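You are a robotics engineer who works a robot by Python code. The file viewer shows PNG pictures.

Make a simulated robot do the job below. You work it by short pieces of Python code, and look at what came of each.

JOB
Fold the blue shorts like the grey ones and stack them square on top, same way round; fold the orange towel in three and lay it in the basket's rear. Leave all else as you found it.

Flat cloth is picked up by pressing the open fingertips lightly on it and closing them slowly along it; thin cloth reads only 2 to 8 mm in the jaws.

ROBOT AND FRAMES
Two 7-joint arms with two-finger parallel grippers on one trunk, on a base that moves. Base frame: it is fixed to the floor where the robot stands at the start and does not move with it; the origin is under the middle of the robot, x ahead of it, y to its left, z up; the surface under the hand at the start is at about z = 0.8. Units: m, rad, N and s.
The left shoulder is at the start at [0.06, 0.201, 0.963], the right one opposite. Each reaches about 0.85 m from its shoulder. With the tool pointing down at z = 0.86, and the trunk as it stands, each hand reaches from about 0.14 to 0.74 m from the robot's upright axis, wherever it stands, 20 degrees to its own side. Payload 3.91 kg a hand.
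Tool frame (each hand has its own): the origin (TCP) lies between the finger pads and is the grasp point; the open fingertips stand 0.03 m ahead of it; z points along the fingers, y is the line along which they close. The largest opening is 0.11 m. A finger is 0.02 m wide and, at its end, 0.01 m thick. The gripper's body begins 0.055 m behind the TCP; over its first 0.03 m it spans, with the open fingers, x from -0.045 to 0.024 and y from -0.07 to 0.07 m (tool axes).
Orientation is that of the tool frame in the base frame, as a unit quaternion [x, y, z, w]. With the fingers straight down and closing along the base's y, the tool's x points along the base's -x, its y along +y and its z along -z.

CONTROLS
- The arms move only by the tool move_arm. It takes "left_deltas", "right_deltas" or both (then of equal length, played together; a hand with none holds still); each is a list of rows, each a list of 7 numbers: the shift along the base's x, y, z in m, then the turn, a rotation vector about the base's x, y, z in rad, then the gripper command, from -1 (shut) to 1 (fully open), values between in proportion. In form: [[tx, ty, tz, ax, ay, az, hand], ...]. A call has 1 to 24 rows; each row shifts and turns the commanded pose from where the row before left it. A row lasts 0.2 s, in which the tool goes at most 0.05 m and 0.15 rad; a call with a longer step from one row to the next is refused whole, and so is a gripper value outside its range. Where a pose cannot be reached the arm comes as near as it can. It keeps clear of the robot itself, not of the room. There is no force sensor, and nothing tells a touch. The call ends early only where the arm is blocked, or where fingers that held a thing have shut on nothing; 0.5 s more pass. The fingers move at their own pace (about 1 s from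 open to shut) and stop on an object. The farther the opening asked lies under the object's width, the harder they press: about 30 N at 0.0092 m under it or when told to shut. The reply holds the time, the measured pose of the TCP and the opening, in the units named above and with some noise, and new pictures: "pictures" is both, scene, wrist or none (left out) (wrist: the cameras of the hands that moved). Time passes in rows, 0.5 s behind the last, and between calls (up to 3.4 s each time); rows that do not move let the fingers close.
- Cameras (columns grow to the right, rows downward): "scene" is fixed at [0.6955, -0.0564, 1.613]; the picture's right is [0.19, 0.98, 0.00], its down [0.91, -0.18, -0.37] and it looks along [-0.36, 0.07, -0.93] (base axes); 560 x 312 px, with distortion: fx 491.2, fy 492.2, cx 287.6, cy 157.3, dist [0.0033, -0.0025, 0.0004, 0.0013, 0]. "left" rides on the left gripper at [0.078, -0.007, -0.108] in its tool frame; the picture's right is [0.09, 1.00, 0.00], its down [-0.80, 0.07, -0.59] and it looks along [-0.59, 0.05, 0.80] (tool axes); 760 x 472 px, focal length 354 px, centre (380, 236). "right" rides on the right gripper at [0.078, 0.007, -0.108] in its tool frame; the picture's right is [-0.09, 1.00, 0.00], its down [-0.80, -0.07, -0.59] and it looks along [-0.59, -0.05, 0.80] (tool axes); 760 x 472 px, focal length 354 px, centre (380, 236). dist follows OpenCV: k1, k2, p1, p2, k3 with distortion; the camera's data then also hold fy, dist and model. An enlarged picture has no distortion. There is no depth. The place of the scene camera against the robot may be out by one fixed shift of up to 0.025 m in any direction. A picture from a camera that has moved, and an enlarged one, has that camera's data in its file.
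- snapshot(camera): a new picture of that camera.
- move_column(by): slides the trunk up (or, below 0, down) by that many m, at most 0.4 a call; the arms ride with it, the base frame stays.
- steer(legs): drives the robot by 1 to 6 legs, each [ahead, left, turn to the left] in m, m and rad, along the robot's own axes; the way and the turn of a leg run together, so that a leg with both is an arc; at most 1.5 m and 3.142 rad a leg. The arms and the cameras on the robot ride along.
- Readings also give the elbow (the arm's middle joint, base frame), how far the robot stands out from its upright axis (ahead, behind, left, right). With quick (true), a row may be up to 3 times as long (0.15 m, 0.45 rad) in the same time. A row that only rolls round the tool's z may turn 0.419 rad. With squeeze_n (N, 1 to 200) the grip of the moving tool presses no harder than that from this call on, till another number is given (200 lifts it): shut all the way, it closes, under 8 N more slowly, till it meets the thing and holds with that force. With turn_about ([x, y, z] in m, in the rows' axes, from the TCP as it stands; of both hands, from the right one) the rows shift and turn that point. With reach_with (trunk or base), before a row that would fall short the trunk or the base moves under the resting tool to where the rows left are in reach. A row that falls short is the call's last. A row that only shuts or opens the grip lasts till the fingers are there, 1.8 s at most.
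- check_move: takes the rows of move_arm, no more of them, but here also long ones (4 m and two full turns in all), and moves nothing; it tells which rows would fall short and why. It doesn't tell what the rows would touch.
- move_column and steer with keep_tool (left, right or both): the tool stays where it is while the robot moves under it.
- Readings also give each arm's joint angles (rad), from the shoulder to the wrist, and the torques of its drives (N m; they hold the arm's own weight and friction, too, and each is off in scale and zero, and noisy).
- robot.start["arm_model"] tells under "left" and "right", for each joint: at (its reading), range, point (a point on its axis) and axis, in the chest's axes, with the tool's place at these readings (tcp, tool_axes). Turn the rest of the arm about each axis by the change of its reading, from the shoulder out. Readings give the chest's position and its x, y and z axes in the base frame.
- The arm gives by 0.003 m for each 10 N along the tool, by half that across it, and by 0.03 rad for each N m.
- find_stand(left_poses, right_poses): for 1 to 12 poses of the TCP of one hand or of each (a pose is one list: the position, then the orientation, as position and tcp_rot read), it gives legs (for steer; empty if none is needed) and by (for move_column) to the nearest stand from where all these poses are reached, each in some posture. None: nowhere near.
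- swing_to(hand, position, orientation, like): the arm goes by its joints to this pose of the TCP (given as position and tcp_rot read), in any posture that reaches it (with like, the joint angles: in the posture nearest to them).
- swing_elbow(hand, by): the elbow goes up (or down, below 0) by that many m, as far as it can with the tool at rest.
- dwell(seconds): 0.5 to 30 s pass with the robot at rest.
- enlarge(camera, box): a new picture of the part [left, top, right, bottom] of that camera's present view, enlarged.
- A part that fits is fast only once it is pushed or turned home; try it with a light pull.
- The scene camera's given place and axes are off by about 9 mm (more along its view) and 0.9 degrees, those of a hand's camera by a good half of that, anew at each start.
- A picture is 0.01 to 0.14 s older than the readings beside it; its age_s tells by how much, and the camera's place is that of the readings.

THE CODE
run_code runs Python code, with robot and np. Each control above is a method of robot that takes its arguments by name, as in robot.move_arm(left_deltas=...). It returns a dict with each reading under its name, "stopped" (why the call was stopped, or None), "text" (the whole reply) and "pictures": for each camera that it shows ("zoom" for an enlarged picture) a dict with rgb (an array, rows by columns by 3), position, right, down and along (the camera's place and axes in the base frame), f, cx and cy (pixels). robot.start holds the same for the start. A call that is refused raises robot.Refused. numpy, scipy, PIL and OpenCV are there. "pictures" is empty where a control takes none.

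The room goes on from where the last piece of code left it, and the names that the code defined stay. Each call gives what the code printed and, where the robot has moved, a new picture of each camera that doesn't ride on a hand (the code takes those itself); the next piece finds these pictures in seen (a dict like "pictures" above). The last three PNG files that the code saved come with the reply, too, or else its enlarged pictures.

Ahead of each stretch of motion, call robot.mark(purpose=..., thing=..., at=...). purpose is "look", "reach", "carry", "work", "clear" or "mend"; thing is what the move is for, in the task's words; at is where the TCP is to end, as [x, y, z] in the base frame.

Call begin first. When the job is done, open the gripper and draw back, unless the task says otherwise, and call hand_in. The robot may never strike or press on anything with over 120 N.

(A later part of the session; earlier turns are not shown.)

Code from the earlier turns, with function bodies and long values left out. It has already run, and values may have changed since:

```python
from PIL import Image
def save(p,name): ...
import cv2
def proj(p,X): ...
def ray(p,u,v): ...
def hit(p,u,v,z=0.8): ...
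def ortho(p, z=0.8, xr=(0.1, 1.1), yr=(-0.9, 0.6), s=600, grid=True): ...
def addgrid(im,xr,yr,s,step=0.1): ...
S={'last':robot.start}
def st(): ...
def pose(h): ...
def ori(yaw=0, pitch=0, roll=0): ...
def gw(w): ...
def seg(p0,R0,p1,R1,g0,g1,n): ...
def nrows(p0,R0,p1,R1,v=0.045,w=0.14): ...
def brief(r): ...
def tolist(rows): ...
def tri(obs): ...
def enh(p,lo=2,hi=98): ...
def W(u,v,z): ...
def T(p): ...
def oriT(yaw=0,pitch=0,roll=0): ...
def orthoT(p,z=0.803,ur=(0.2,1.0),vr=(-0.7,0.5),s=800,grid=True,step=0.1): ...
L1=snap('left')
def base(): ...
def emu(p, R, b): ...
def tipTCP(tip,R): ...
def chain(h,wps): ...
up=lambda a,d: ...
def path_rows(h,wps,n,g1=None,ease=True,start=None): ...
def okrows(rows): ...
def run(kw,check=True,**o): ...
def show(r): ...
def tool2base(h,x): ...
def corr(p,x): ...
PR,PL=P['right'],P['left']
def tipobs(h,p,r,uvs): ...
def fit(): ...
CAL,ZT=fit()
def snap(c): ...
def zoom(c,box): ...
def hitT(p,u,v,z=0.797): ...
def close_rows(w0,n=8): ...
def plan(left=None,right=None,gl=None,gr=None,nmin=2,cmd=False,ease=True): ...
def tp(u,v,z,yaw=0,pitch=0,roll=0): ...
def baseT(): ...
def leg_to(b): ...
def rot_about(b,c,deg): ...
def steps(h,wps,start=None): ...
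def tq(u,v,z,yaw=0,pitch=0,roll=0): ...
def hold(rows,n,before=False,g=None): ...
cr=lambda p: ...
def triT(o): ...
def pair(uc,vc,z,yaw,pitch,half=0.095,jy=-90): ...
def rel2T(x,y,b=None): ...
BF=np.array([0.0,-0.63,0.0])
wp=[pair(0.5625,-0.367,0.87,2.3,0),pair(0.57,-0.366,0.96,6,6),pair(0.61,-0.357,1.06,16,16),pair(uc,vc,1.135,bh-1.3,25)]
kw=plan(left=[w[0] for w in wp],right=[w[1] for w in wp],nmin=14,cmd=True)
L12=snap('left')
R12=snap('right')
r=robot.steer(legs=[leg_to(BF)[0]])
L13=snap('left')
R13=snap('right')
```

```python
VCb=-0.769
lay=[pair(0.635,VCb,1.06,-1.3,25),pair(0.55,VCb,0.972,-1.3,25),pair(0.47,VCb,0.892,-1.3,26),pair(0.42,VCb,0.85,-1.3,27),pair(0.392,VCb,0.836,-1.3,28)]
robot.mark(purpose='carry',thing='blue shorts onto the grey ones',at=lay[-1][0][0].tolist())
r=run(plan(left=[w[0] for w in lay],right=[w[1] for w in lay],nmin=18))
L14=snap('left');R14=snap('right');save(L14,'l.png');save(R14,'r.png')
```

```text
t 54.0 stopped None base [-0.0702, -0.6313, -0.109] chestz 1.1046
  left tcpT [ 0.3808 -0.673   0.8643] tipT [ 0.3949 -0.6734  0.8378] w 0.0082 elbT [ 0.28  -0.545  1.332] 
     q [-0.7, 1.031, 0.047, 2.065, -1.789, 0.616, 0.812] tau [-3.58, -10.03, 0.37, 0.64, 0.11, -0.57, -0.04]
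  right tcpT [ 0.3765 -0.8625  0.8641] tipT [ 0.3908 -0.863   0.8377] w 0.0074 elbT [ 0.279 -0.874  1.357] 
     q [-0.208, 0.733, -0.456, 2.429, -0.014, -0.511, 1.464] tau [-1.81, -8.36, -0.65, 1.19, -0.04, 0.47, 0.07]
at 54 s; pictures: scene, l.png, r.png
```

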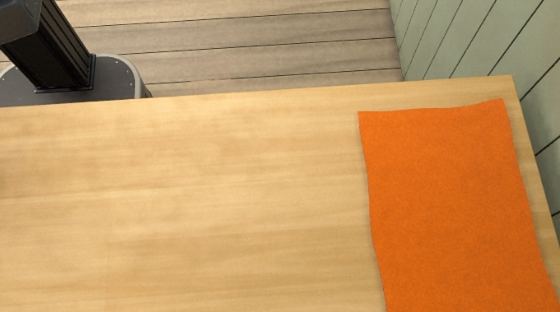

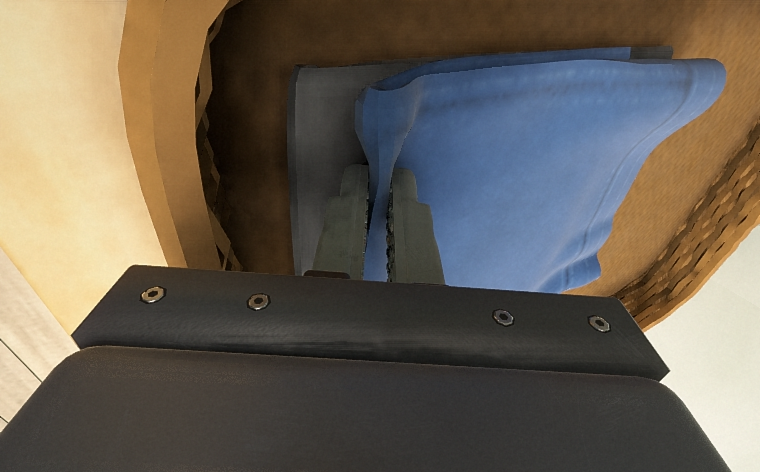

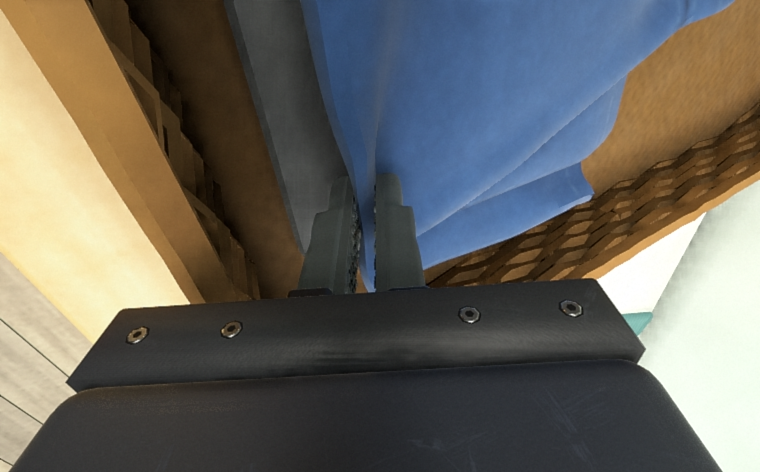

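```python
print('gNL',hitT(L14,297,66,0.813),'gWL',hitT(L14,672,47,0.813))
print('blue waistL',[hitT(L14,720,64,z) for z in(0.82,0.83,0.84)],'blue leg',hitT(L14,630,47,0.818),'left edge',hitT(L14,500,66,0.83),hitT(L14,420,76,0.835))
print('blue waistR',hitT(L14,600,275,0.82),hitT(R14,732,2,0.82),triT([(L14,600,277),(R14,733,3)]))
print('hem',hitT(R14,593,197,0.812),hitT(R14,580,163,0.812),hitT(R14,618,115,0.815))
ur=(0.3,0.72);vr=(-1.0,-0.56)
def outl(im,ur,vr,s,pts,col=(255,0,0)):
    im=im.copy();q=np.array([[(vr[1]-v)*s,(ur[1]-u)*s] for u,v in pts]).round().astype('i4');cv2.polylines(im,[q],True,col,1);return im
GREY=[(0.365,-0.628),(0.632,-0.628),(0.630,-0.821),(0.59,-0.821),(0.557,-0.84),(0.557,-0.918),(0.545,-0.935),(0.40,-0.913),(0.358,-0.897)]
Image.fromarray(np.hstack([outl(orthoT(p,0.822,ur,vr,1500,step=0.05),ur,vr,1500,GREY) for p in(L14,R14)])).save('o1.png')
save(zoom('left',[480,10,760,184]),'z.png')
```

```text
gNL [ 0.369  -0.6274  0.813 ] gWL [ 0.6313 -0.6251  0.813 ]
blue waistL [array([ 0.6972, -0.6366,  0.82  ]), array([ 0.6704, -0.6336,  0.83  ]), array([ 0.6436, -0.6305,  0.84  ])] blue leg [ 0.5736 -0.6233  0.818 ] left edge [ 0.4582 -0.627   0.83  ] [ 0.4116 -0.6278  0.835 ]
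blue waistR [ 0.7135 -0.8658  0.82  ] [ 0.7086 -0.8299  0.82  ] (array([ 0.6495, -0.8227,  0.8438]), [[-0.1, -0.0], [0.0, -0.0]])
hem [ 0.62   -0.9656  0.812 ] [ 0.5875 -0.9217  0.812 ] [ 0.6148 -0.8899  0.815 ]
at 57 s; pictures: o1.png, z.png
```

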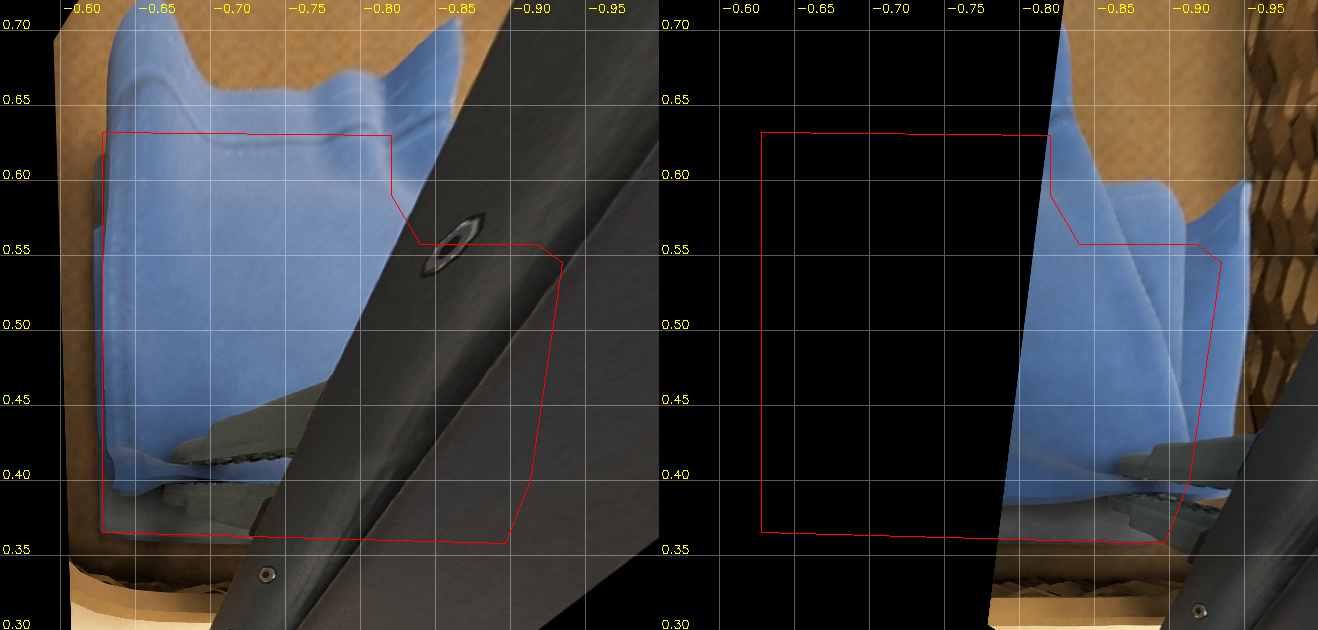

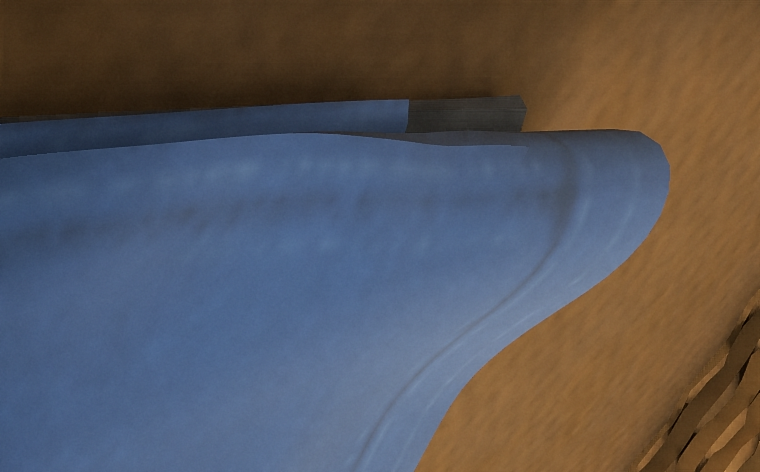

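```python
seq=[((0.388,0.836,28),0),((0.385,0.836,28),0),((0.385,0.837,28),0.02),((0.384,0.838,28),0.035),((0.378,0.846,28),0.035),((0.368,0.861,27),0.035),((0.360,0.882,24),0.035),((0.365,0.912,18),0.04),((0.39,0.945,11),0.05),((0.425,0.972,5),0.06),((0.455,0.99,1),0.07),((0.47,0.995,0),0.07)]
Ls=[(pair(u,VCb,z,-1.3,p)[0],w) for (u,z,p),w in seq];Rs=[(pair(u,VCb,z,-1.3,p)[1],w) for (u,z,p),w in seq]
CMD={'left':lay[-1][0],'right':lay[-1][1]}
kw=dict(left_deltas=steps('left',Ls,CMD['left']),right_deltas=steps('right',Rs,CMD['right']));print([okrows(v) for v in kw.values()])
robot.mark(purpose='clear',thing='blue shorts',at=Ls[-1][0][0].tolist())
r=run(kw)
L15=snap('left');R15=snap('right');save(L15,'l.png');save(R15,'r.png')
Image.fromarray(np.hstack([outl(orthoT(p,0.825,ur,vr,1500,step=0.05),ur,vr,1500,GREY) for p in(L15,R15)])).save('o1.png')
```

```text
[np.True_, np.True_]
t 61.0 stopped None base [-0.0703, -0.6313, -0.111] chestz 1.1035
  left tcpT [ 0.472  -0.6728  1.025 ] tipT [ 0.472  -0.6729  0.995 ] w 0.0694 elbT [ 0.304 -0.429  1.335] 
     q [-0.307, 0.871, 0.45, 1.414, -0.656, 1.229, -0.621] tau [-5.17, -14.95, 2.19, -4.28, -0.08, -0.17, 0.01]
  right tcpT [ 0.4675 -0.8644  1.0251] tipT [ 0.4675 -0.8645  0.9951] w 0.0694 elbT [ 0.211 -0.81   1.404] 
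     q [-0.686, 0.623, -0.922, 1.709, 0.161, 0.981, 1.386] tau [-3.6, -8.85, -1.42, -5.76, -0.1, 0.01, -0.01]
at 61 s; pictures: scene, l.png, r.png, o1.png
```

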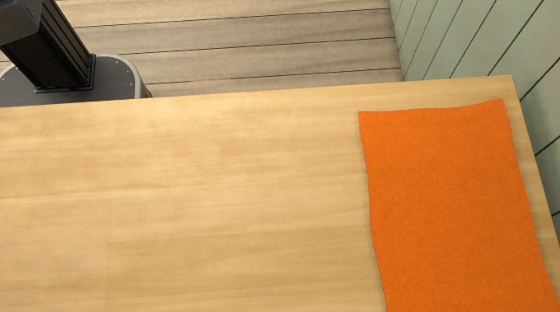

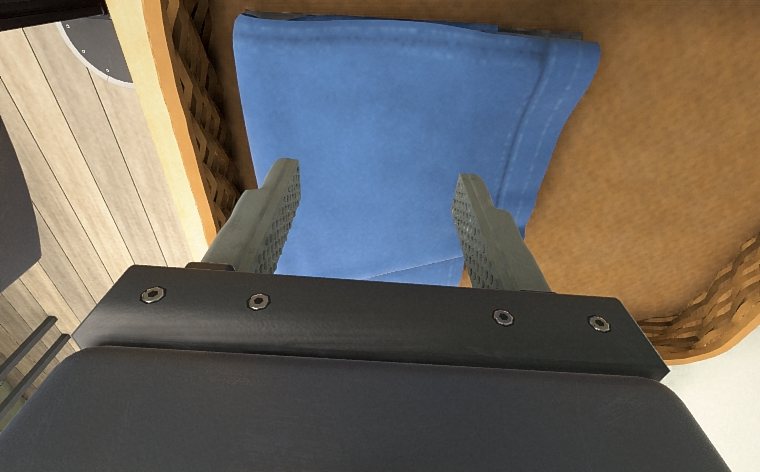

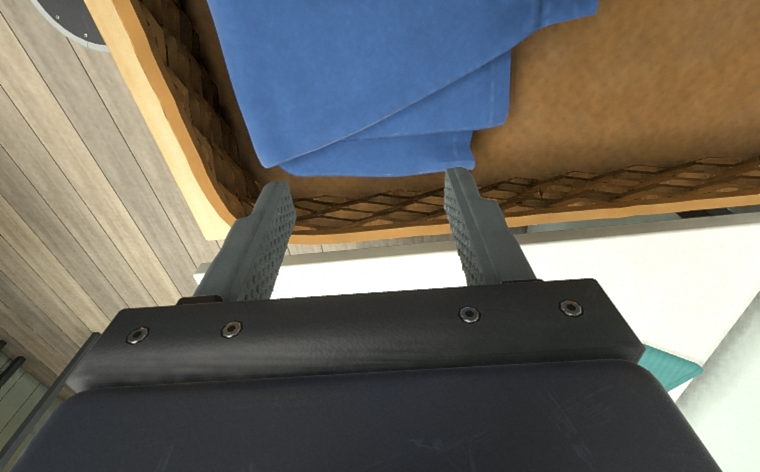

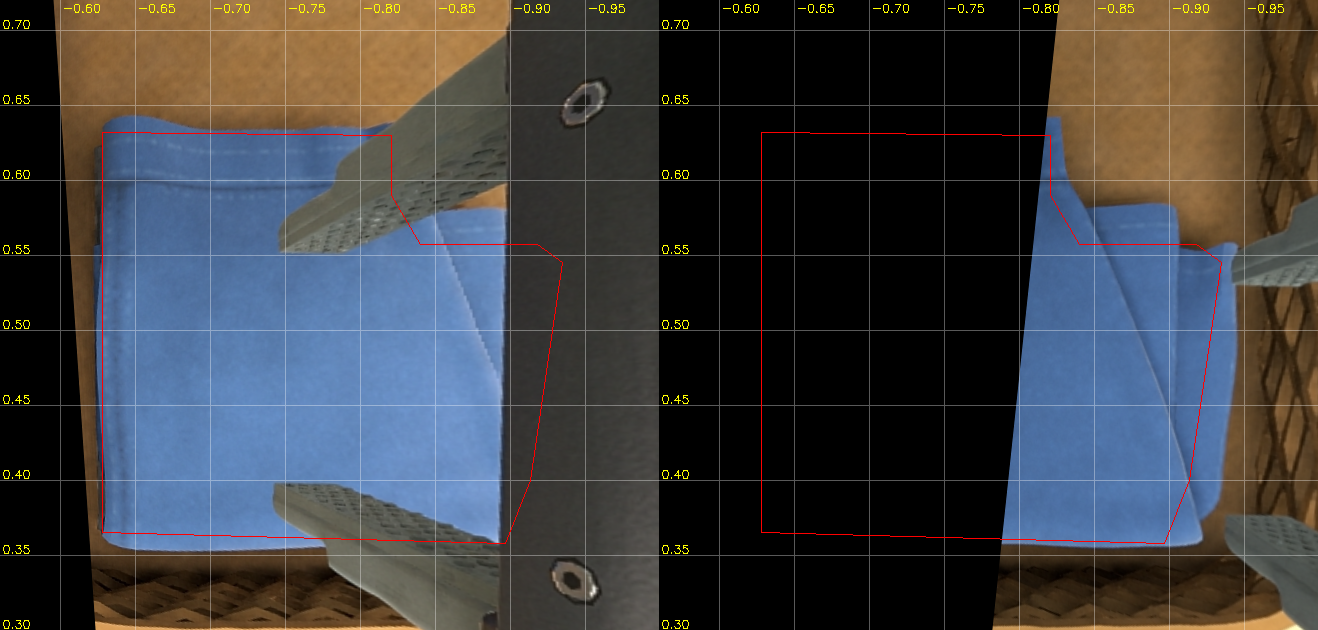

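```python
save(zoom('right',[240,0,620,236]),'z1.png')
S15=snap('scene');cl=lambda p:corr(p,CAL['left'])
ur2=(0.22,0.85);vr2=(0.08,0.6)
Image.fromarray(np.hstack([orthoT(p,0.798,ur2,vr2,1000,step=0.05) for p in(S15,cl(L1),cr(PR))])).save('o1.png')
print('NR',hitT(S15,358,112,.798),'NL',hitT(S15,503,99,.798),'FR',hitT(cl(L1),263,264,.798),'FL',hitT(cl(L1),444,285,.798),hitT(cr(PR),718,334,.798))
cs=lambda p:corr(p,CAL['scene'])
print('wall foot',hitT(S15,403,80,0),hitT(S15,390,0,0))
# vertical wall groove seen from two heights by the left camera and by the scene camera
def groove(p,a,b):
    n=np.cross(ray(p,*a),ray(p,*b));return n/np.linalg.norm(n),p['position']
pl=[groove(cl(PL),(660,86),(759,126)),groove(cl(L1),(573,49),(759,126)),groove(S15,(536,155),(559,138))]
pl2=[groove(cl(PL),(582,209),(759,421)),groove(cl(L1),(528,143),(759,421)),groove(S15,(553,216),(559,212))]
for q in(pl,pl2):
    M=np.array([n[:2] for n,c in q]);b=np.array([n@c-n[2]*0.8 for n,c in q]);x=np.linalg.lstsq(M,b,rcond=None)[0];print('groove',T([*x,0.8]).round(3),[round(n[2],3) for n,c in q])
```

```text
NR [0.3063 0.176  0.798 ] NL [0.2995 0.4492 0.798 ] FR [0.7251 0.1813 0.798 ] FL [0.7115 0.4525 0.798 ] [0.7189 0.4613 0.798 ]
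wall foot [-0.2074  0.5186  0.    ] [-0.5772  0.5255  0.    ]
groove [0.384 0.533 0.8  ] [np.float64(0.004), np.float64(-0.005), np.float64(-0.02)]
groove [0.505 0.523 0.8  ] [np.float64(-0.001), np.float64(-0.006), np.float64(0.06)]
at 61 s; pictures: z1.png, o1.png
```

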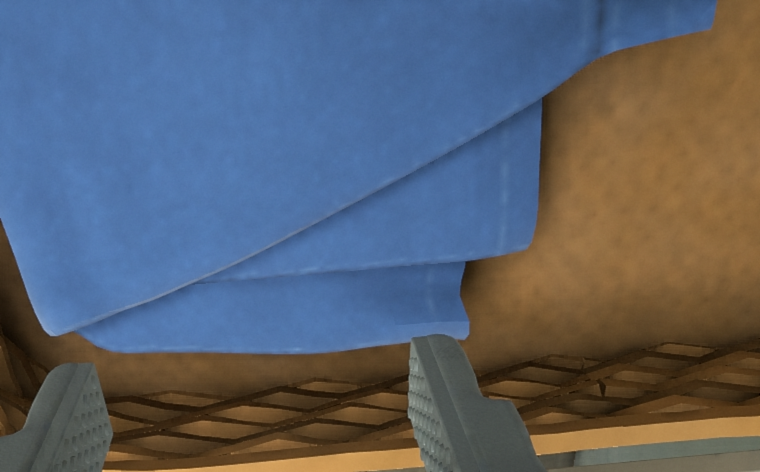

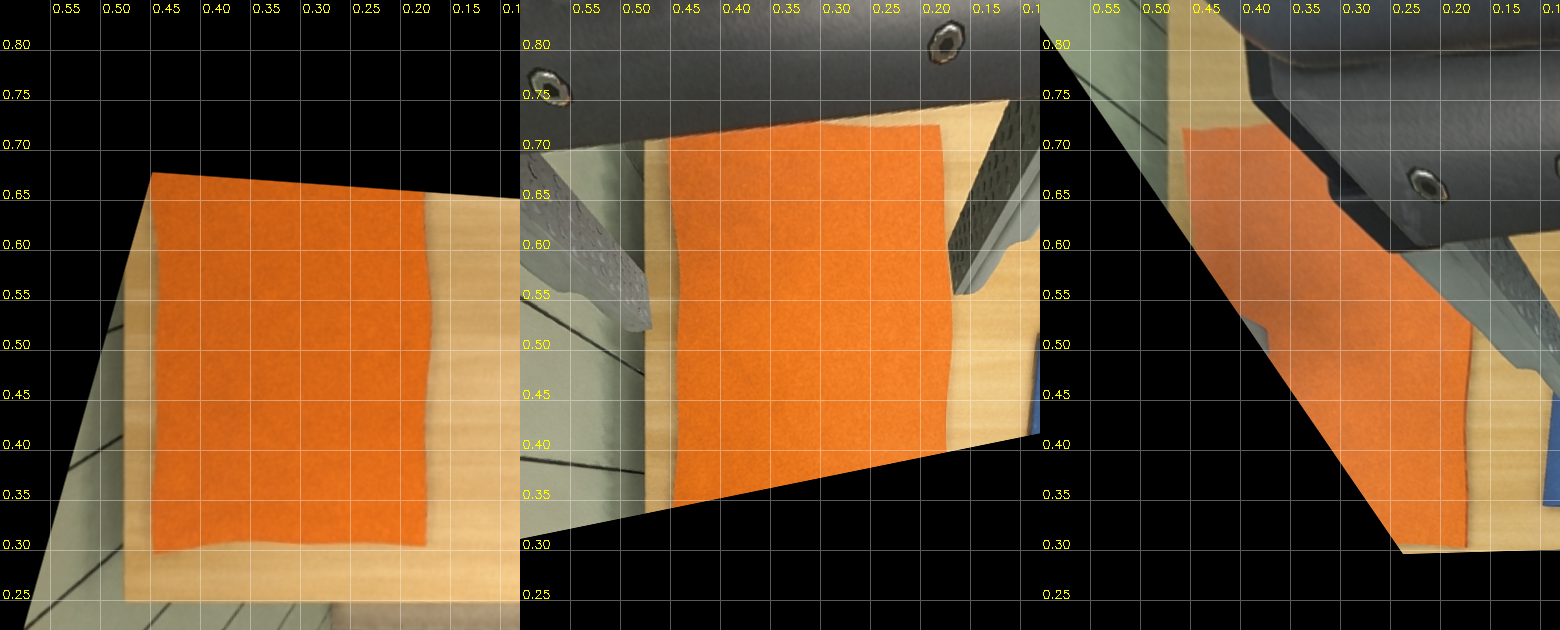

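```python
print('camera outer side',hitT(S15,139,238,0.95),hitT(S15,139,238,0.93))
robot.mark(purpose='reach',thing='orange towel',at=W(0.472,-0.04,1.025).tolist())
r=robot.steer(legs=[leg_to([0.0,0.0,0.0])[0]]);S['last']=r;show(r);print(baseT(),r['stands out'])
Lw=[tp(0.455,0.25,0.93,-90),tp(0.445,0.35,0.865,-90)];Rw=[tp(0.455,0.06,0.93,-90),tp(0.445,0.162,0.865,-90)]
kw=plan(left=Lw,right=Rw);print(robot.check_move(**kw)['text'])
print(robot.check_move(left_deltas=chain('left',Lw+[tp(0.442,0.398,0.80,-90)]),right_deltas=chain('right',Rw+[tp(0.442,0.21,0.80,-90)]))['text'])
```

```text
camera outer side [ 0.5484 -0.1745  0.95  ] [ 0.5436 -0.1802  0.93  ]
t 64.6 stopped None base [0.003, 0.0002, -0.116] chestz 1.1035
  left tcpT [ 0.4721 -0.0436  1.025 ] tipT [ 0.472  -0.0437  0.995 ] w 0.0694 elbT [0.305 0.202 1.335] 
     q [-0.307, 0.871, 0.45, 1.414, -0.656, 1.229, -0.621] tau [-5.16, -14.27, 2.06, -4.68, -0.12, -0.02, 0.0]
  right tcpT [ 0.4668 -0.2349  1.0244] tipT [ 0.4668 -0.235   0.9944] w 0.0694 elbT [ 0.211 -0.178  1.404] 
     q [-0.684, 0.625, -0.922, 1.709, 0.161, 0.979, 1.388] tau [-3.57, -9.12, -1.17, -5.56, -0.04, -0.01, -0.04]
[ 0.00295901  0.00053316 -0.24631042] [0.53, 0.29, 0.29, 0.3]
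every row is in reach
every row is in reach
at 65 s; pictures: scene
```

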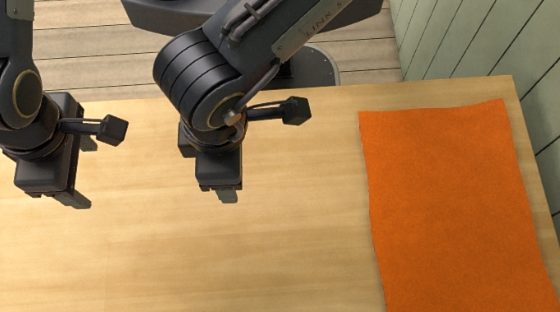

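```python
robot.mark(purpose='reach',thing='orange towel: near third line',at=Lw[-1][0].tolist())
r=run(kw);print(r['stands out'])
L16=snap('left');R16=snap('right');save(L16,'l.png');save(R16,'r.png')
```

```text
t 68.0 stopped None base [0.003, 0.0001, -0.116] chestz 1.1035
  left tcpT [0.4456 0.3502 0.8954] tipT [0.4456 0.35   0.8654] w 0.0694 elbT [0.228 0.395 1.323] 
     q [0.565, 0.634, 0.291, 1.77, -0.745, 0.784, -1.361] tau [-4.37, -14.42, 1.56, -3.25, 0.02, -0.07, -0.01]
  right tcpT [0.4455 0.1626 0.8959] tipT [0.4453 0.1625 0.8659] w 0.0694 elbT [0.219 0.039 1.28 ] 
     q [-1.058, 1.321, -0.609, 1.237, 0.429, 0.967, 2.073] tau [-3.62, -17.11, -2.7, -5.06, -0.11, 0.01, -0.01]
[0.5, 0.29, 0.47, 0.3]
at 68 s; pictures: scene, l.png, r.png
```

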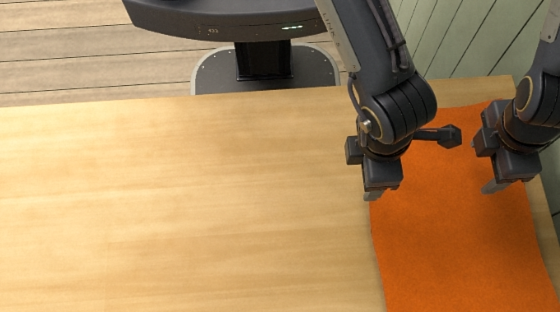

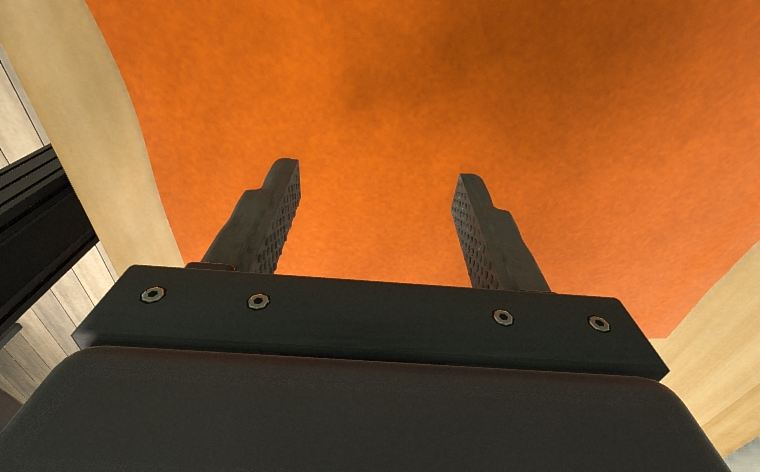

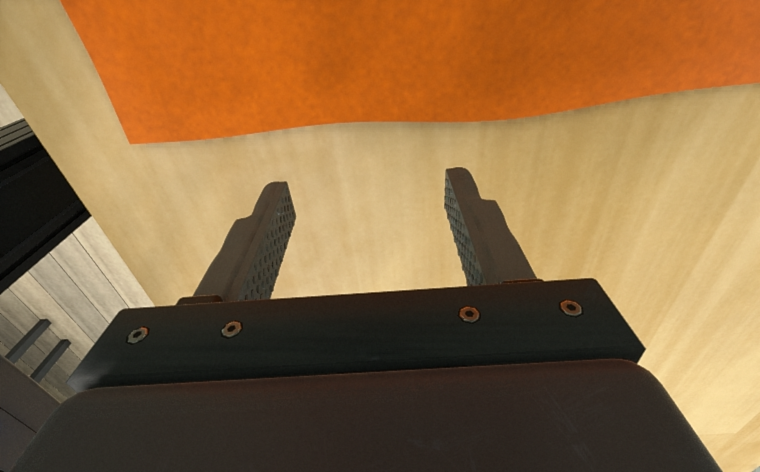

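```python
print('NR',hitT(R16,131,143,0.80),'FR',hitT(L16,667,337,0.80),'near edge',hitT(L16,100,20,0.80),hitT(L16,160,190,0.80),'far edge',hitT(L16,759,240,0.8),'right edge',hitT(R16,380,122,0.8))
gL=tp(0.442,0.396,0.7985,-90);gR=tp(0.442,0.208,0.7985,-90)
Lw=[tp(0.443,0.388,0.84,-90),tp(0.442,0.396,0.815,-90),gL];Rw=[tp(0.443,0.200,0.84,-90),tp(0.442,0.208,0.815,-90),gR]
robot.mark(purpose='reach',thing='orange towel: near third line',at=gL[0].tolist())
r=run(plan(left=Lw,right=Rw,nmin=7));print(r['stands out']);CMD={'left':gL,'right':gR}
```

```text
NR [0.3034 0.1733 0.8   ] FR [0.7222 0.1837 0.8   ] near edge [0.3013 0.3962 0.8   ] [0.3034 0.2994 0.8   ] far edge [0.7247 0.2959 0.8   ] right edge [0.4533 0.1724 0.8   ]
t 69.7 stopped None base [0.003, 0.0001, -0.116] chestz 1.1042
  left tcpT [0.4413 0.3955 0.8331] tipT [0.4413 0.3956 0.8031] w 0.0694 elbT [0.248 0.418 1.283] 
     q [0.651, 0.773, 0.223, 1.689, -0.801, 0.674, -1.429] tau [-2.22, -10.79, -0.11, -1.27, -0.16, -0.26, -0.07]
  right tcpT [0.441  0.2085 0.8333] tipT [0.4412 0.2084 0.8033] w 0.0694 elbT [0.228 0.067 1.22 ] 
     q [-1.044, 1.522, -0.574, 1.047, 0.449, 0.946, 2.157] tau [-2.26, -13.09, -1.38, -3.6, -0.02, -0.76, 0.05]
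[0.5, 0.29, 0.5, 0.3]
at 70 s; pictures: scene
```

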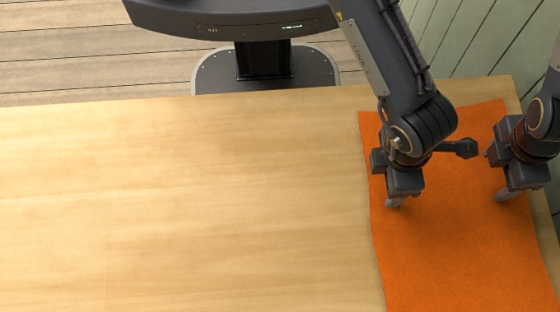

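```python
cr_=close_rows(0.07);cr_[0][2]=0.0015
robot.mark(purpose='reach',thing='orange towel: pinch the crease',at=pose('left')[0].tolist())
r=run(dict(left_deltas=cr_,right_deltas=cr_),check=False)
CMD={h:(CMD[h][0]+[0,0,0.0015],CMD[h][1]) for h in CMD}
L17=snap('left');R17=snap('right');save(L17,'l.png');save(R17,'r.png')
```

```text
t 73.6 stopped None base [0.003, 0.0001, -0.116] chestz 1.1036
  left tcpT [0.4416 0.3957 0.8335] tipT [0.4417 0.3957 0.8035] w 0.0055 elbT [0.247 0.418 1.283] 
     q [0.653, 0.77, 0.225, 1.689, -0.798, 0.675, -1.431] tau [-3.56, -11.75, -0.34, -1.22, -0.22, -0.37, 0.03]
  right tcpT [0.4414 0.2096 0.8337] tipT [0.4416 0.2097 0.8037] w 0.0066 elbT [0.228 0.066 1.221] 
     q [-1.044, 1.515, -0.571, 1.052, 0.45, 0.937, 2.15] tau [-2.19, -14.6, -2.24, -2.22, -0.33, -0.09, -0.03]
at 74 s; pictures: scene, l.png, r.png
```

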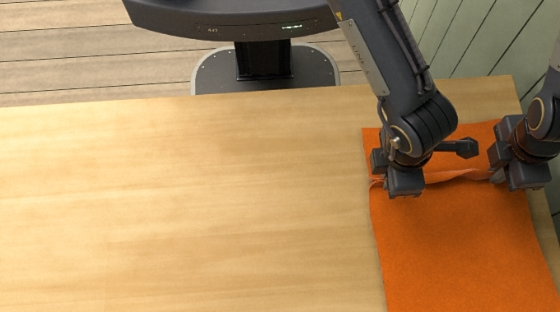

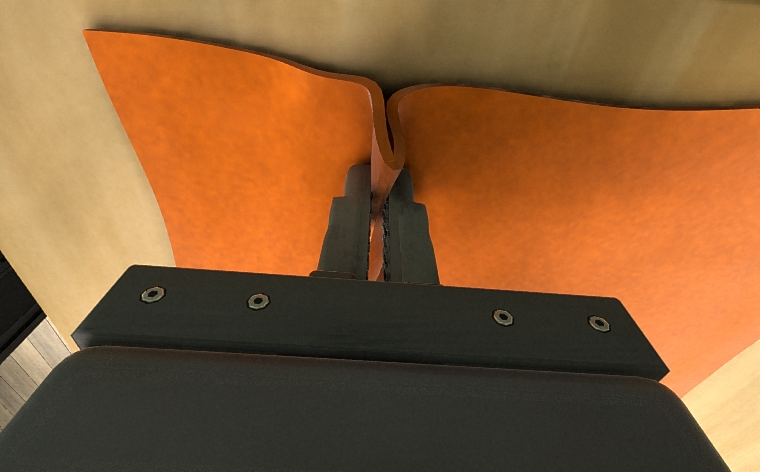

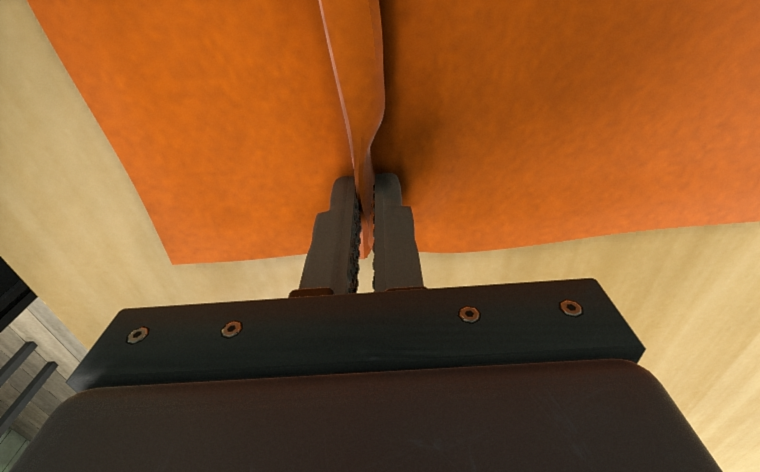

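```python
HALF=0.0935;BF2=np.array([0.07,-0.65,0.0]);bh=baseT()[2]
uc,vc=rel2T(0.575,-0.138)
wp=[pair(0.455,0.300,0.875,0,0,HALF),pair(0.50,0.265,0.98,0,6,HALF),pair(0.55,0.13,1.09,0,14,HALF),pair(uc,vc,1.14,bh,20,HALF)]
kw=plan(left=[w[0] for w in wp],right=[w[1] for w in wp],nmin=14,cmd=True);print(len(kw['left_deltas']))
print(robot.check_move(**kw)['text'])
for pit in(25,30,35):
    lay=[pair(0.675,-0.788,1.055,0,20,HALF),pair(0.815,-0.788,0.94,0,pit,HALF),pair(0.713,-0.788,0.826,0,25,HALF)]
    print(pit,robot.check_move(left_deltas=chain('left',[w[0] for w in wp]+[emu(*w[0],BF2) for w in lay]),right_deltas=chain('right',[w[1] for w in wp]+[emu(*w[1],BF2) for w in lay]))['text'])
robot.mark(purpose='carry',thing='orange towel: lift by the crease',at=wp[-1][0][0].tolist())
r=run(kw)
L18=snap('left');R18=snap('right');save(L18,'l.png');save(R18,'r.png')
```

```text
16
every row is in reach
25 every row is in reach
30 every row is in reach
35 every row is in reach
t 78.0 stopped None base [0.003, 0.0001, -0.116] chestz 1.1039
  left tcpT [ 0.5676 -0.0465  1.168 ] tipT [ 0.5778 -0.0466  1.1398] w 0.0051 elbT [0.287 0.186 1.353] 
     q [-0.41, 0.826, 0.456, 1.042, -0.838, 1.367, -0.705] tau [-4.54, -16.19, 1.12, -5.0, -0.61, -0.27, -0.02]
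  right tcpT [ 0.5667 -0.2332  1.1679] tipT [ 0.577  -0.2332  1.1397] w 0.0066 elbT [ 0.189 -0.19   1.415] 
     q [-0.728, 0.548, -0.937, 1.351, 0.14, 1.052, 1.417] tau [-3.34, -8.47, -1.72, -7.25, -0.3, -0.6, 0.0]
at 78 s; pictures: scene, l.png, r.png
```

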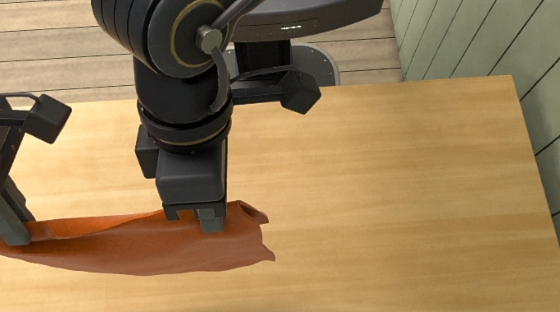

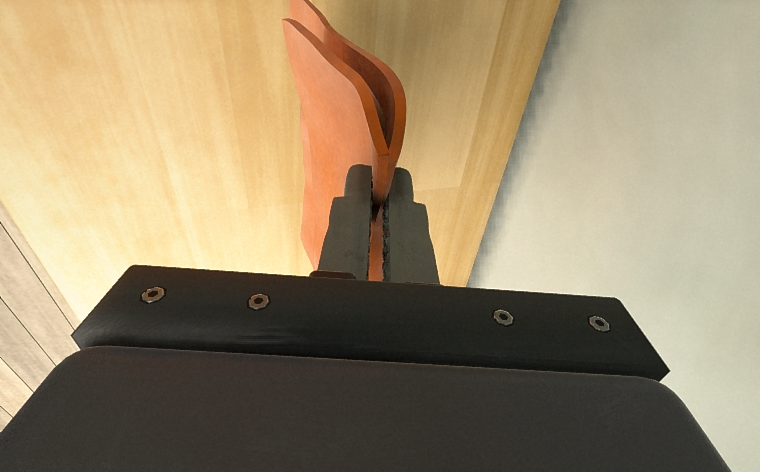

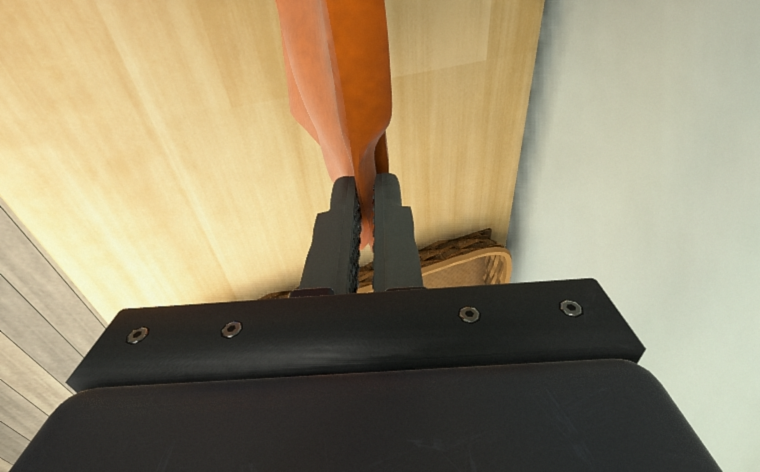

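```python
robot.mark(purpose='carry',thing="orange towel to the basket's rear",at=W(0.635,-0.695,1.168).tolist())
r=robot.steer(legs=[leg_to(BF2)[0]]);S['last']=r;show(r);print(baseT(),r['stands out'])
L19=snap('left');R19=snap('right');save(L19,'l.png');save(R19,'r.png')
```

```text
t 81.5 stopped None base [-0.0015, -0.6491, -0.092] chestz 1.1039
  left tcpT [ 0.6399 -0.6871  1.168 ] tipT [ 0.65   -0.6869  1.1398] w 0.0051 elbT [ 0.354 -0.457  1.354] 
     q [-0.41, 0.824, 0.456, 1.044, -0.838, 1.365, -0.707] tau [-4.15, -16.31, 0.84, -5.1, -0.74, -0.19, 0.0]
  right tcpT [ 0.6419 -0.8739  1.1673] tipT [ 0.6522 -0.8737  1.1391] w 0.0066 elbT [ 0.264 -0.836  1.416] 
     q [-0.731, 0.548, -0.937, 1.354, 0.14, 1.051, 1.417] tau [-3.85, -8.36, -1.55, -7.13, -0.3, -0.58, 0.01]
[ 0.07086383 -0.64522196  1.12878828] [0.6, 0.29, 0.29, 0.3]
at 82 s; pictures: scene, l.png, r.png
```

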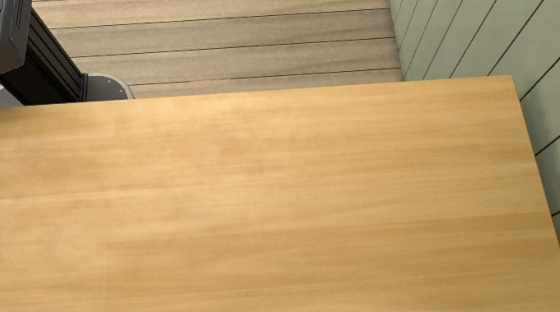

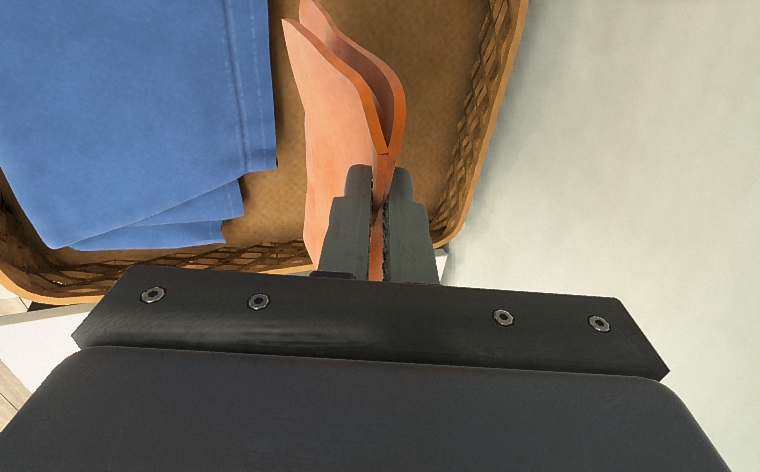

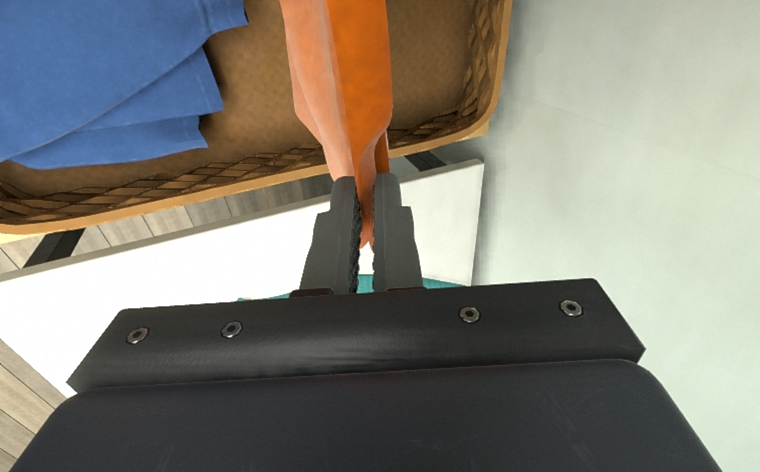

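```python
print('long end',hitT(L19,301,0,0.89),hitT(L19,299,20,0.89),'short end',hitT(L19,283,19,1.035),hitT(L19,303,240,1.035))
print('blue waist',hitT(L19,268,10,0.825),hitT(L19,276,168,0.825),triT([(L19,276,168),(R19,248,24)]))
print('floor back',hitT(L19,482,20,0.802),hitT(L19,455,150,0.802),hitT(R19,470,30,0.802),'floor right',hitT(R19,300,150,0.802),hitT(R19,420,120,0.802))
```

```text
long end [ 0.6586 -0.6361  0.89  ] [ 0.6564 -0.6516  0.89  ] short end [ 0.6247 -0.6358  1.035 ] [ 0.6322 -0.7922  1.035 ]
blue waist [ 0.6354 -0.6521  0.825 ] [ 0.6317 -0.8302  0.825 ] (array([ 0.6321, -0.8243,  0.8368]), [[1.2, -0.1], [-1.4, 0.2]])
floor back [ 0.9093 -0.6445  0.802 ] [ 0.9169 -0.8267  0.802 ] [ 0.9173 -0.8609  0.802 ] floor right [ 0.6619 -0.9775  0.802 ] [ 0.8427 -0.969   0.802 ]
at 82 s; pictures: none, as the robot has not moved
```

```python
VT=-0.788
lay=[pair(0.668,-0.785,1.09,0.5,20,HALF),pair(0.692,VT,1.055,0,20,HALF),pair(0.755,VT,0.998,0,22,HALF),pair(0.818,VT,0.943,0,25,HALF)]
robot.mark(purpose='work',thing='orange towel: lay the bottom third in the basket',at=lay[-1][0][0].tolist())
r=run(plan(left=[w[0] for w in lay],right=[w[1] for w in lay],nmin=14))
L20=snap('left');R20=snap('right');save(L20,'l.png');save(R20,'r.png')
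```

```text
t 85.2 stopped None base [-0.0013, -0.6501, -0.1] chestz 1.1039
  left tcpT [ 0.8055 -0.6932  0.9698] tipT [ 0.818  -0.6933  0.9425] w 0.0051 elbT [ 0.443 -0.541  1.174] 
     q [-0.358, 1.478, 0.365, 0.335, -0.906, 1.143, -1.014] tau [-6.42, -21.26, -0.64, -5.35, -0.54, -0.48, 0.04]
  right tcpT [ 0.8055 -0.8798  0.97  ] tipT [ 0.818  -0.8797  0.9427] w 0.0066 elbT [ 0.428 -0.828  1.267] 
     q [-0.234, 1.117, -0.682, 0.89, 0.377, 0.791, 1.339] tau [-5.73, -18.35, -2.38, -6.48, -0.21, -0.73, -0.02]
at 85 s; pictures: scene, l.png, r.png
```

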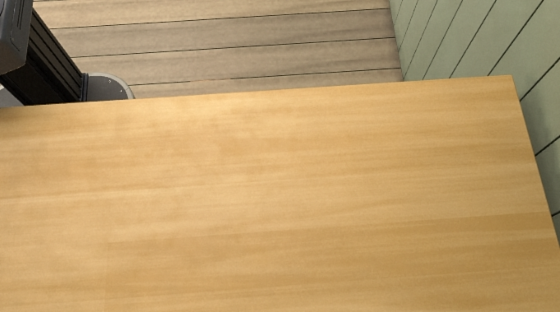

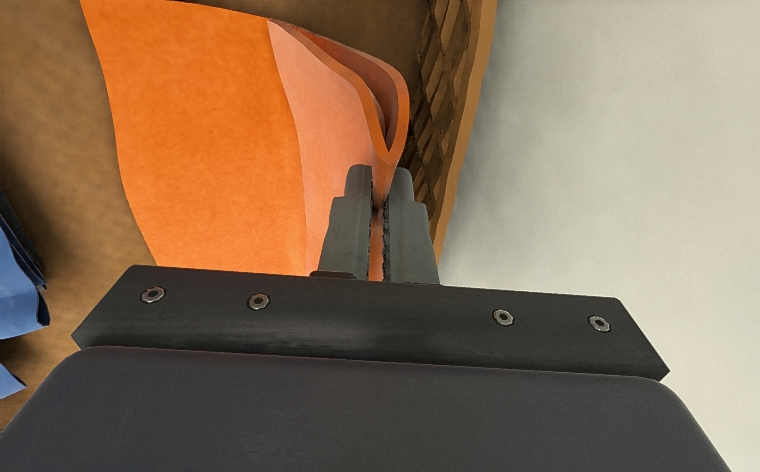

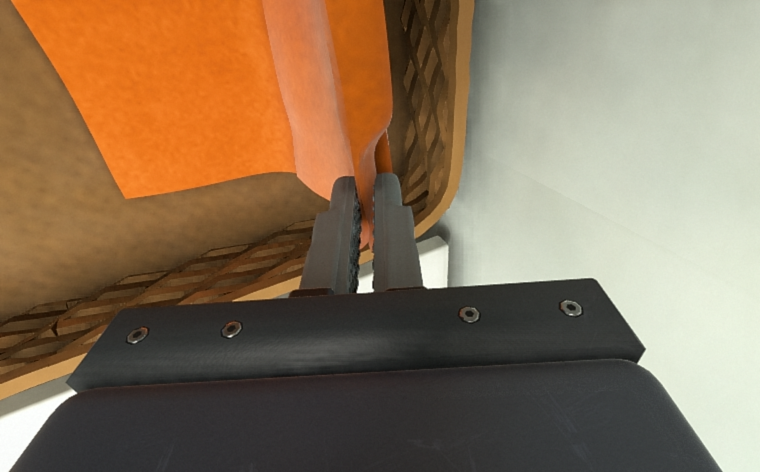

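```python
print('edge L',[hitT(L20,u,v,0.804).tolist() for u,v in[(81,2),(110,110),(123,185),(156,262)]])
print('edge R',[hitT(R20,u,v,0.804).tolist() for u,v in[(14,2),(60,80),(126,198),(280,172)]])
print('left side',hitT(L20,180,2,0.804),hitT(L20,266,18,0.808))
print('short flap end',hitT(L20,268,19,0.835),hitT(L20,303,200,0.835),hitT(R20,297,177,0.835),hitT(R20,263,2,0.835))
```

```text
edge L [[0.7064, -0.6417, 0.804], [0.7018, -0.6968, 0.804], [0.6936, -0.7471, 0.804], [0.6952, -0.8174, 0.804]]
edge R [[0.6952, -0.7962, 0.804], [0.6954, -0.833, 0.804], [0.6938, -0.9092, 0.804], [0.7988, -0.9199, 0.804]]
left side [ 0.7527 -0.6392  0.804 ] [ 0.7985 -0.6447  0.808 ]
short flap end [ 0.795  -0.6421  0.835 ] [ 0.8091 -0.7609  0.835 ] [ 0.8062 -0.9133  0.835 ] [ 0.8112 -0.8074  0.835 ]
at 85 s; pictures: none, as the robot has not moved
```

```python
lay=[pair(0.819,VT,0.923,0,25,HALF),pair(0.79,VT,0.894,0,26,HALF),pair(0.747,VT,0.853,0.3,27,HALF),pair(0.715,VT,0.828,0.5,28,HALF)]
robot.mark(purpose='work',thing='orange towel: fold the other two thirds over',at=lay[-1][0][0].tolist())
r=run(plan(left=[w[0] for w in lay],right=[w[1] for w in lay],nmin=13))
CMD={'left':lay[-1][0],'right':lay[-1][1]}
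L21=snap('left');R21=snap('right');save(L21,'l.png');save(R21,'r.png');save(zoom('left',[290,0,650,224]),'z.png')
```

```text
t 88.9 stopped None base [-0.0013, -0.6501, -0.1] chestz 1.1029
  left tcpT [ 0.6998 -0.6946  0.8547] tipT [ 0.714  -0.6945  0.8283] w 0.0051 elbT [ 0.43  -0.52   1.232] 
     q [-0.375, 1.288, 0.106, 1.189, -1.175, 0.634, -0.297] tau [-5.4, -18.38, 0.75, -4.38, -0.36, -0.05, -0.06]
  right tcpT [ 0.7013 -0.8813  0.8554] tipT [ 0.7156 -0.8814  0.829 ] w 0.0062 elbT [ 0.415 -0.858  1.288] 
     q [-0.176, 1.016, -0.466, 1.508, 0.429, 0.157, 1.105] tau [-4.83, -15.73, -1.37, -4.67, -0.1, -0.73, 0.0]
at 89 s; pictures: scene, l.png, r.png, z.png
```

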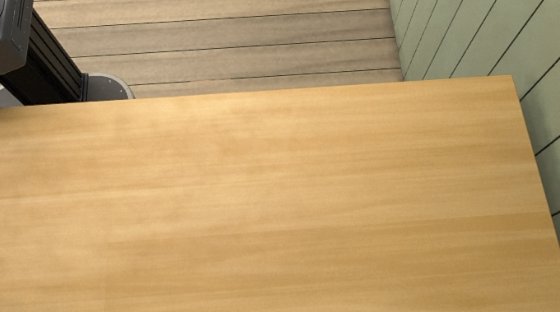

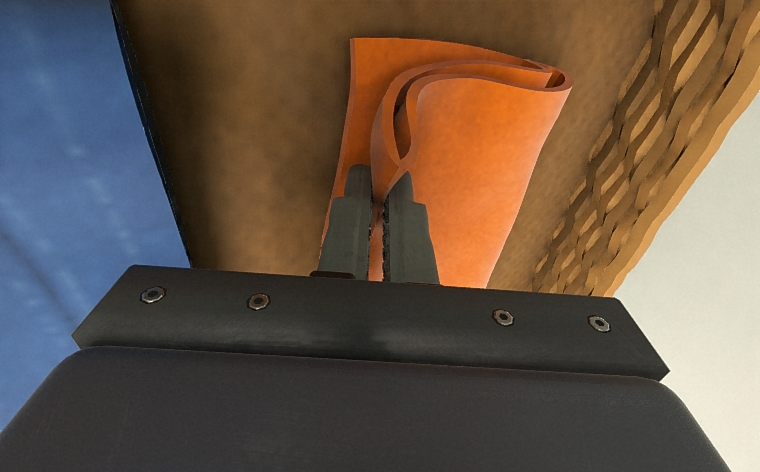

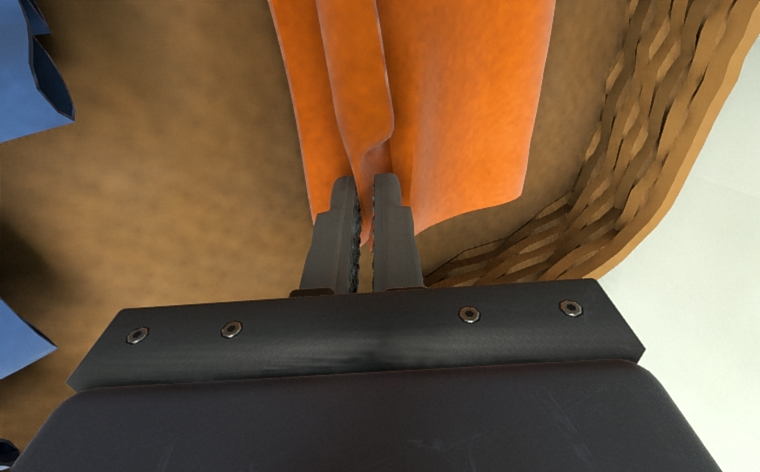

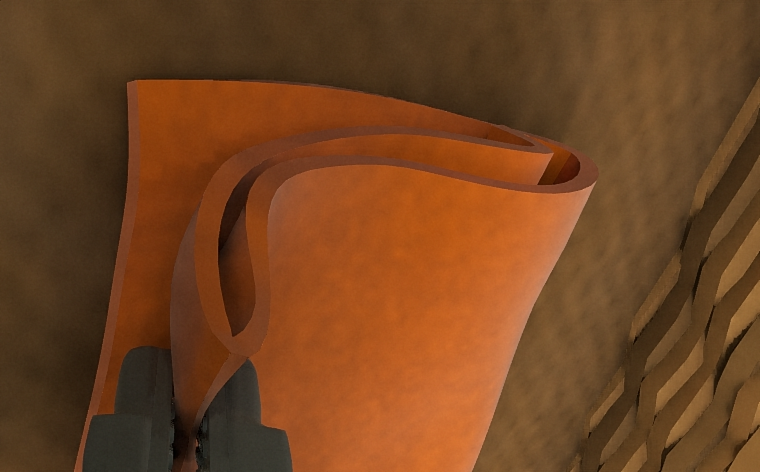

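```python
print('fold',hitT(L21,573,83,0.815),hitT(L21,495,270,0.815),hitT(R21,522,195,0.815),hitT(R21,555,2,0.815),'edge',hitT(L21,353,39,0.804),hitT(R21,272,2,0.804),'flap end',hitT(L21,551,72,0.812))
seq=[((0.714,0.828,31),0),((0.712,0.828,34),0),((0.711,0.829,34),0.018),((0.709,0.831,34),0.032),((0.701,0.837,33),0.032),((0.690,0.848,31),0.032),((0.678,0.867,28),0.035),((0.672,0.897,23),0.05),((0.675,0.935,18),0.07),((0.68,0.975,13),0.09),((0.68,1.01,10),0.11),((0.68,1.03,9),0.11)]
Ls=[(pair(u,VT,z,0.5,p,HALF)[0],w) for (u,z,p),w in seq];Rs=[(pair(u,VT,z,0.5,p,HALF)[1],w) for (u,z,p),w in seq]
kw=dict(left_deltas=steps('left',Ls,CMD['left']),right_deltas=steps('right',Rs,CMD['right']));print([okrows(v) for v in kw.values()])
robot.mark(purpose='clear',thing='orange towel',at=Ls[-1][0][0].tolist())
r=run(kw)
L22=snap('left');R22=snap('right');save(L22,'l.png');save(R22,'r.png')
ur3=(0.3,0.95);vr3=(-1.02,-0.56)
Image.fromarray(np.hstack([outl(orthoT(p,0.817,ur3,vr3,1300,step=0.05),ur3,vr3,1300,GREY) for p in(L22,R22)])).save('o1.png')
```

```text
fold [ 0.8412 -0.6559  0.815 ] [ 0.8375 -0.7963  0.815 ] [ 0.838 -0.931  0.815] [ 0.8355 -0.8201  0.815 ] edge [ 0.7094 -0.6395  0.804 ] [ 0.6985 -0.8074  0.804 ] flap end [ 0.8233 -0.6507  0.812 ]
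[np.True_, np.True_]
t 91.8 stopped None base [-0.0013, -0.6501, -0.1] chestz 1.1046
  left tcpT [ 0.674  -0.6951  1.0603] tipT [ 0.6788 -0.695   1.0307] w 0.11 elbT [ 0.406 -0.488  1.291] 
     q [-0.37, 1.082, 0.401, 0.862, -0.752, 1.365, -0.82] tau [-6.66, -17.1, 1.03, -4.83, -0.23, -0.25, -0.06]
  right tcpT [ 0.6757 -0.8825  1.0608] tipT [ 0.6806 -0.8826  1.0312] w 0.11 elbT [ 0.349 -0.818  1.363] 
     q [-0.483, 0.81, -0.843, 1.227, 0.271, 1.086, 1.337] tau [-4.73, -12.73, -1.65, -6.5, -0.01, -0.32, -0.02]
at 92 s; pictures: scene, l.png, r.png, o1.png
```

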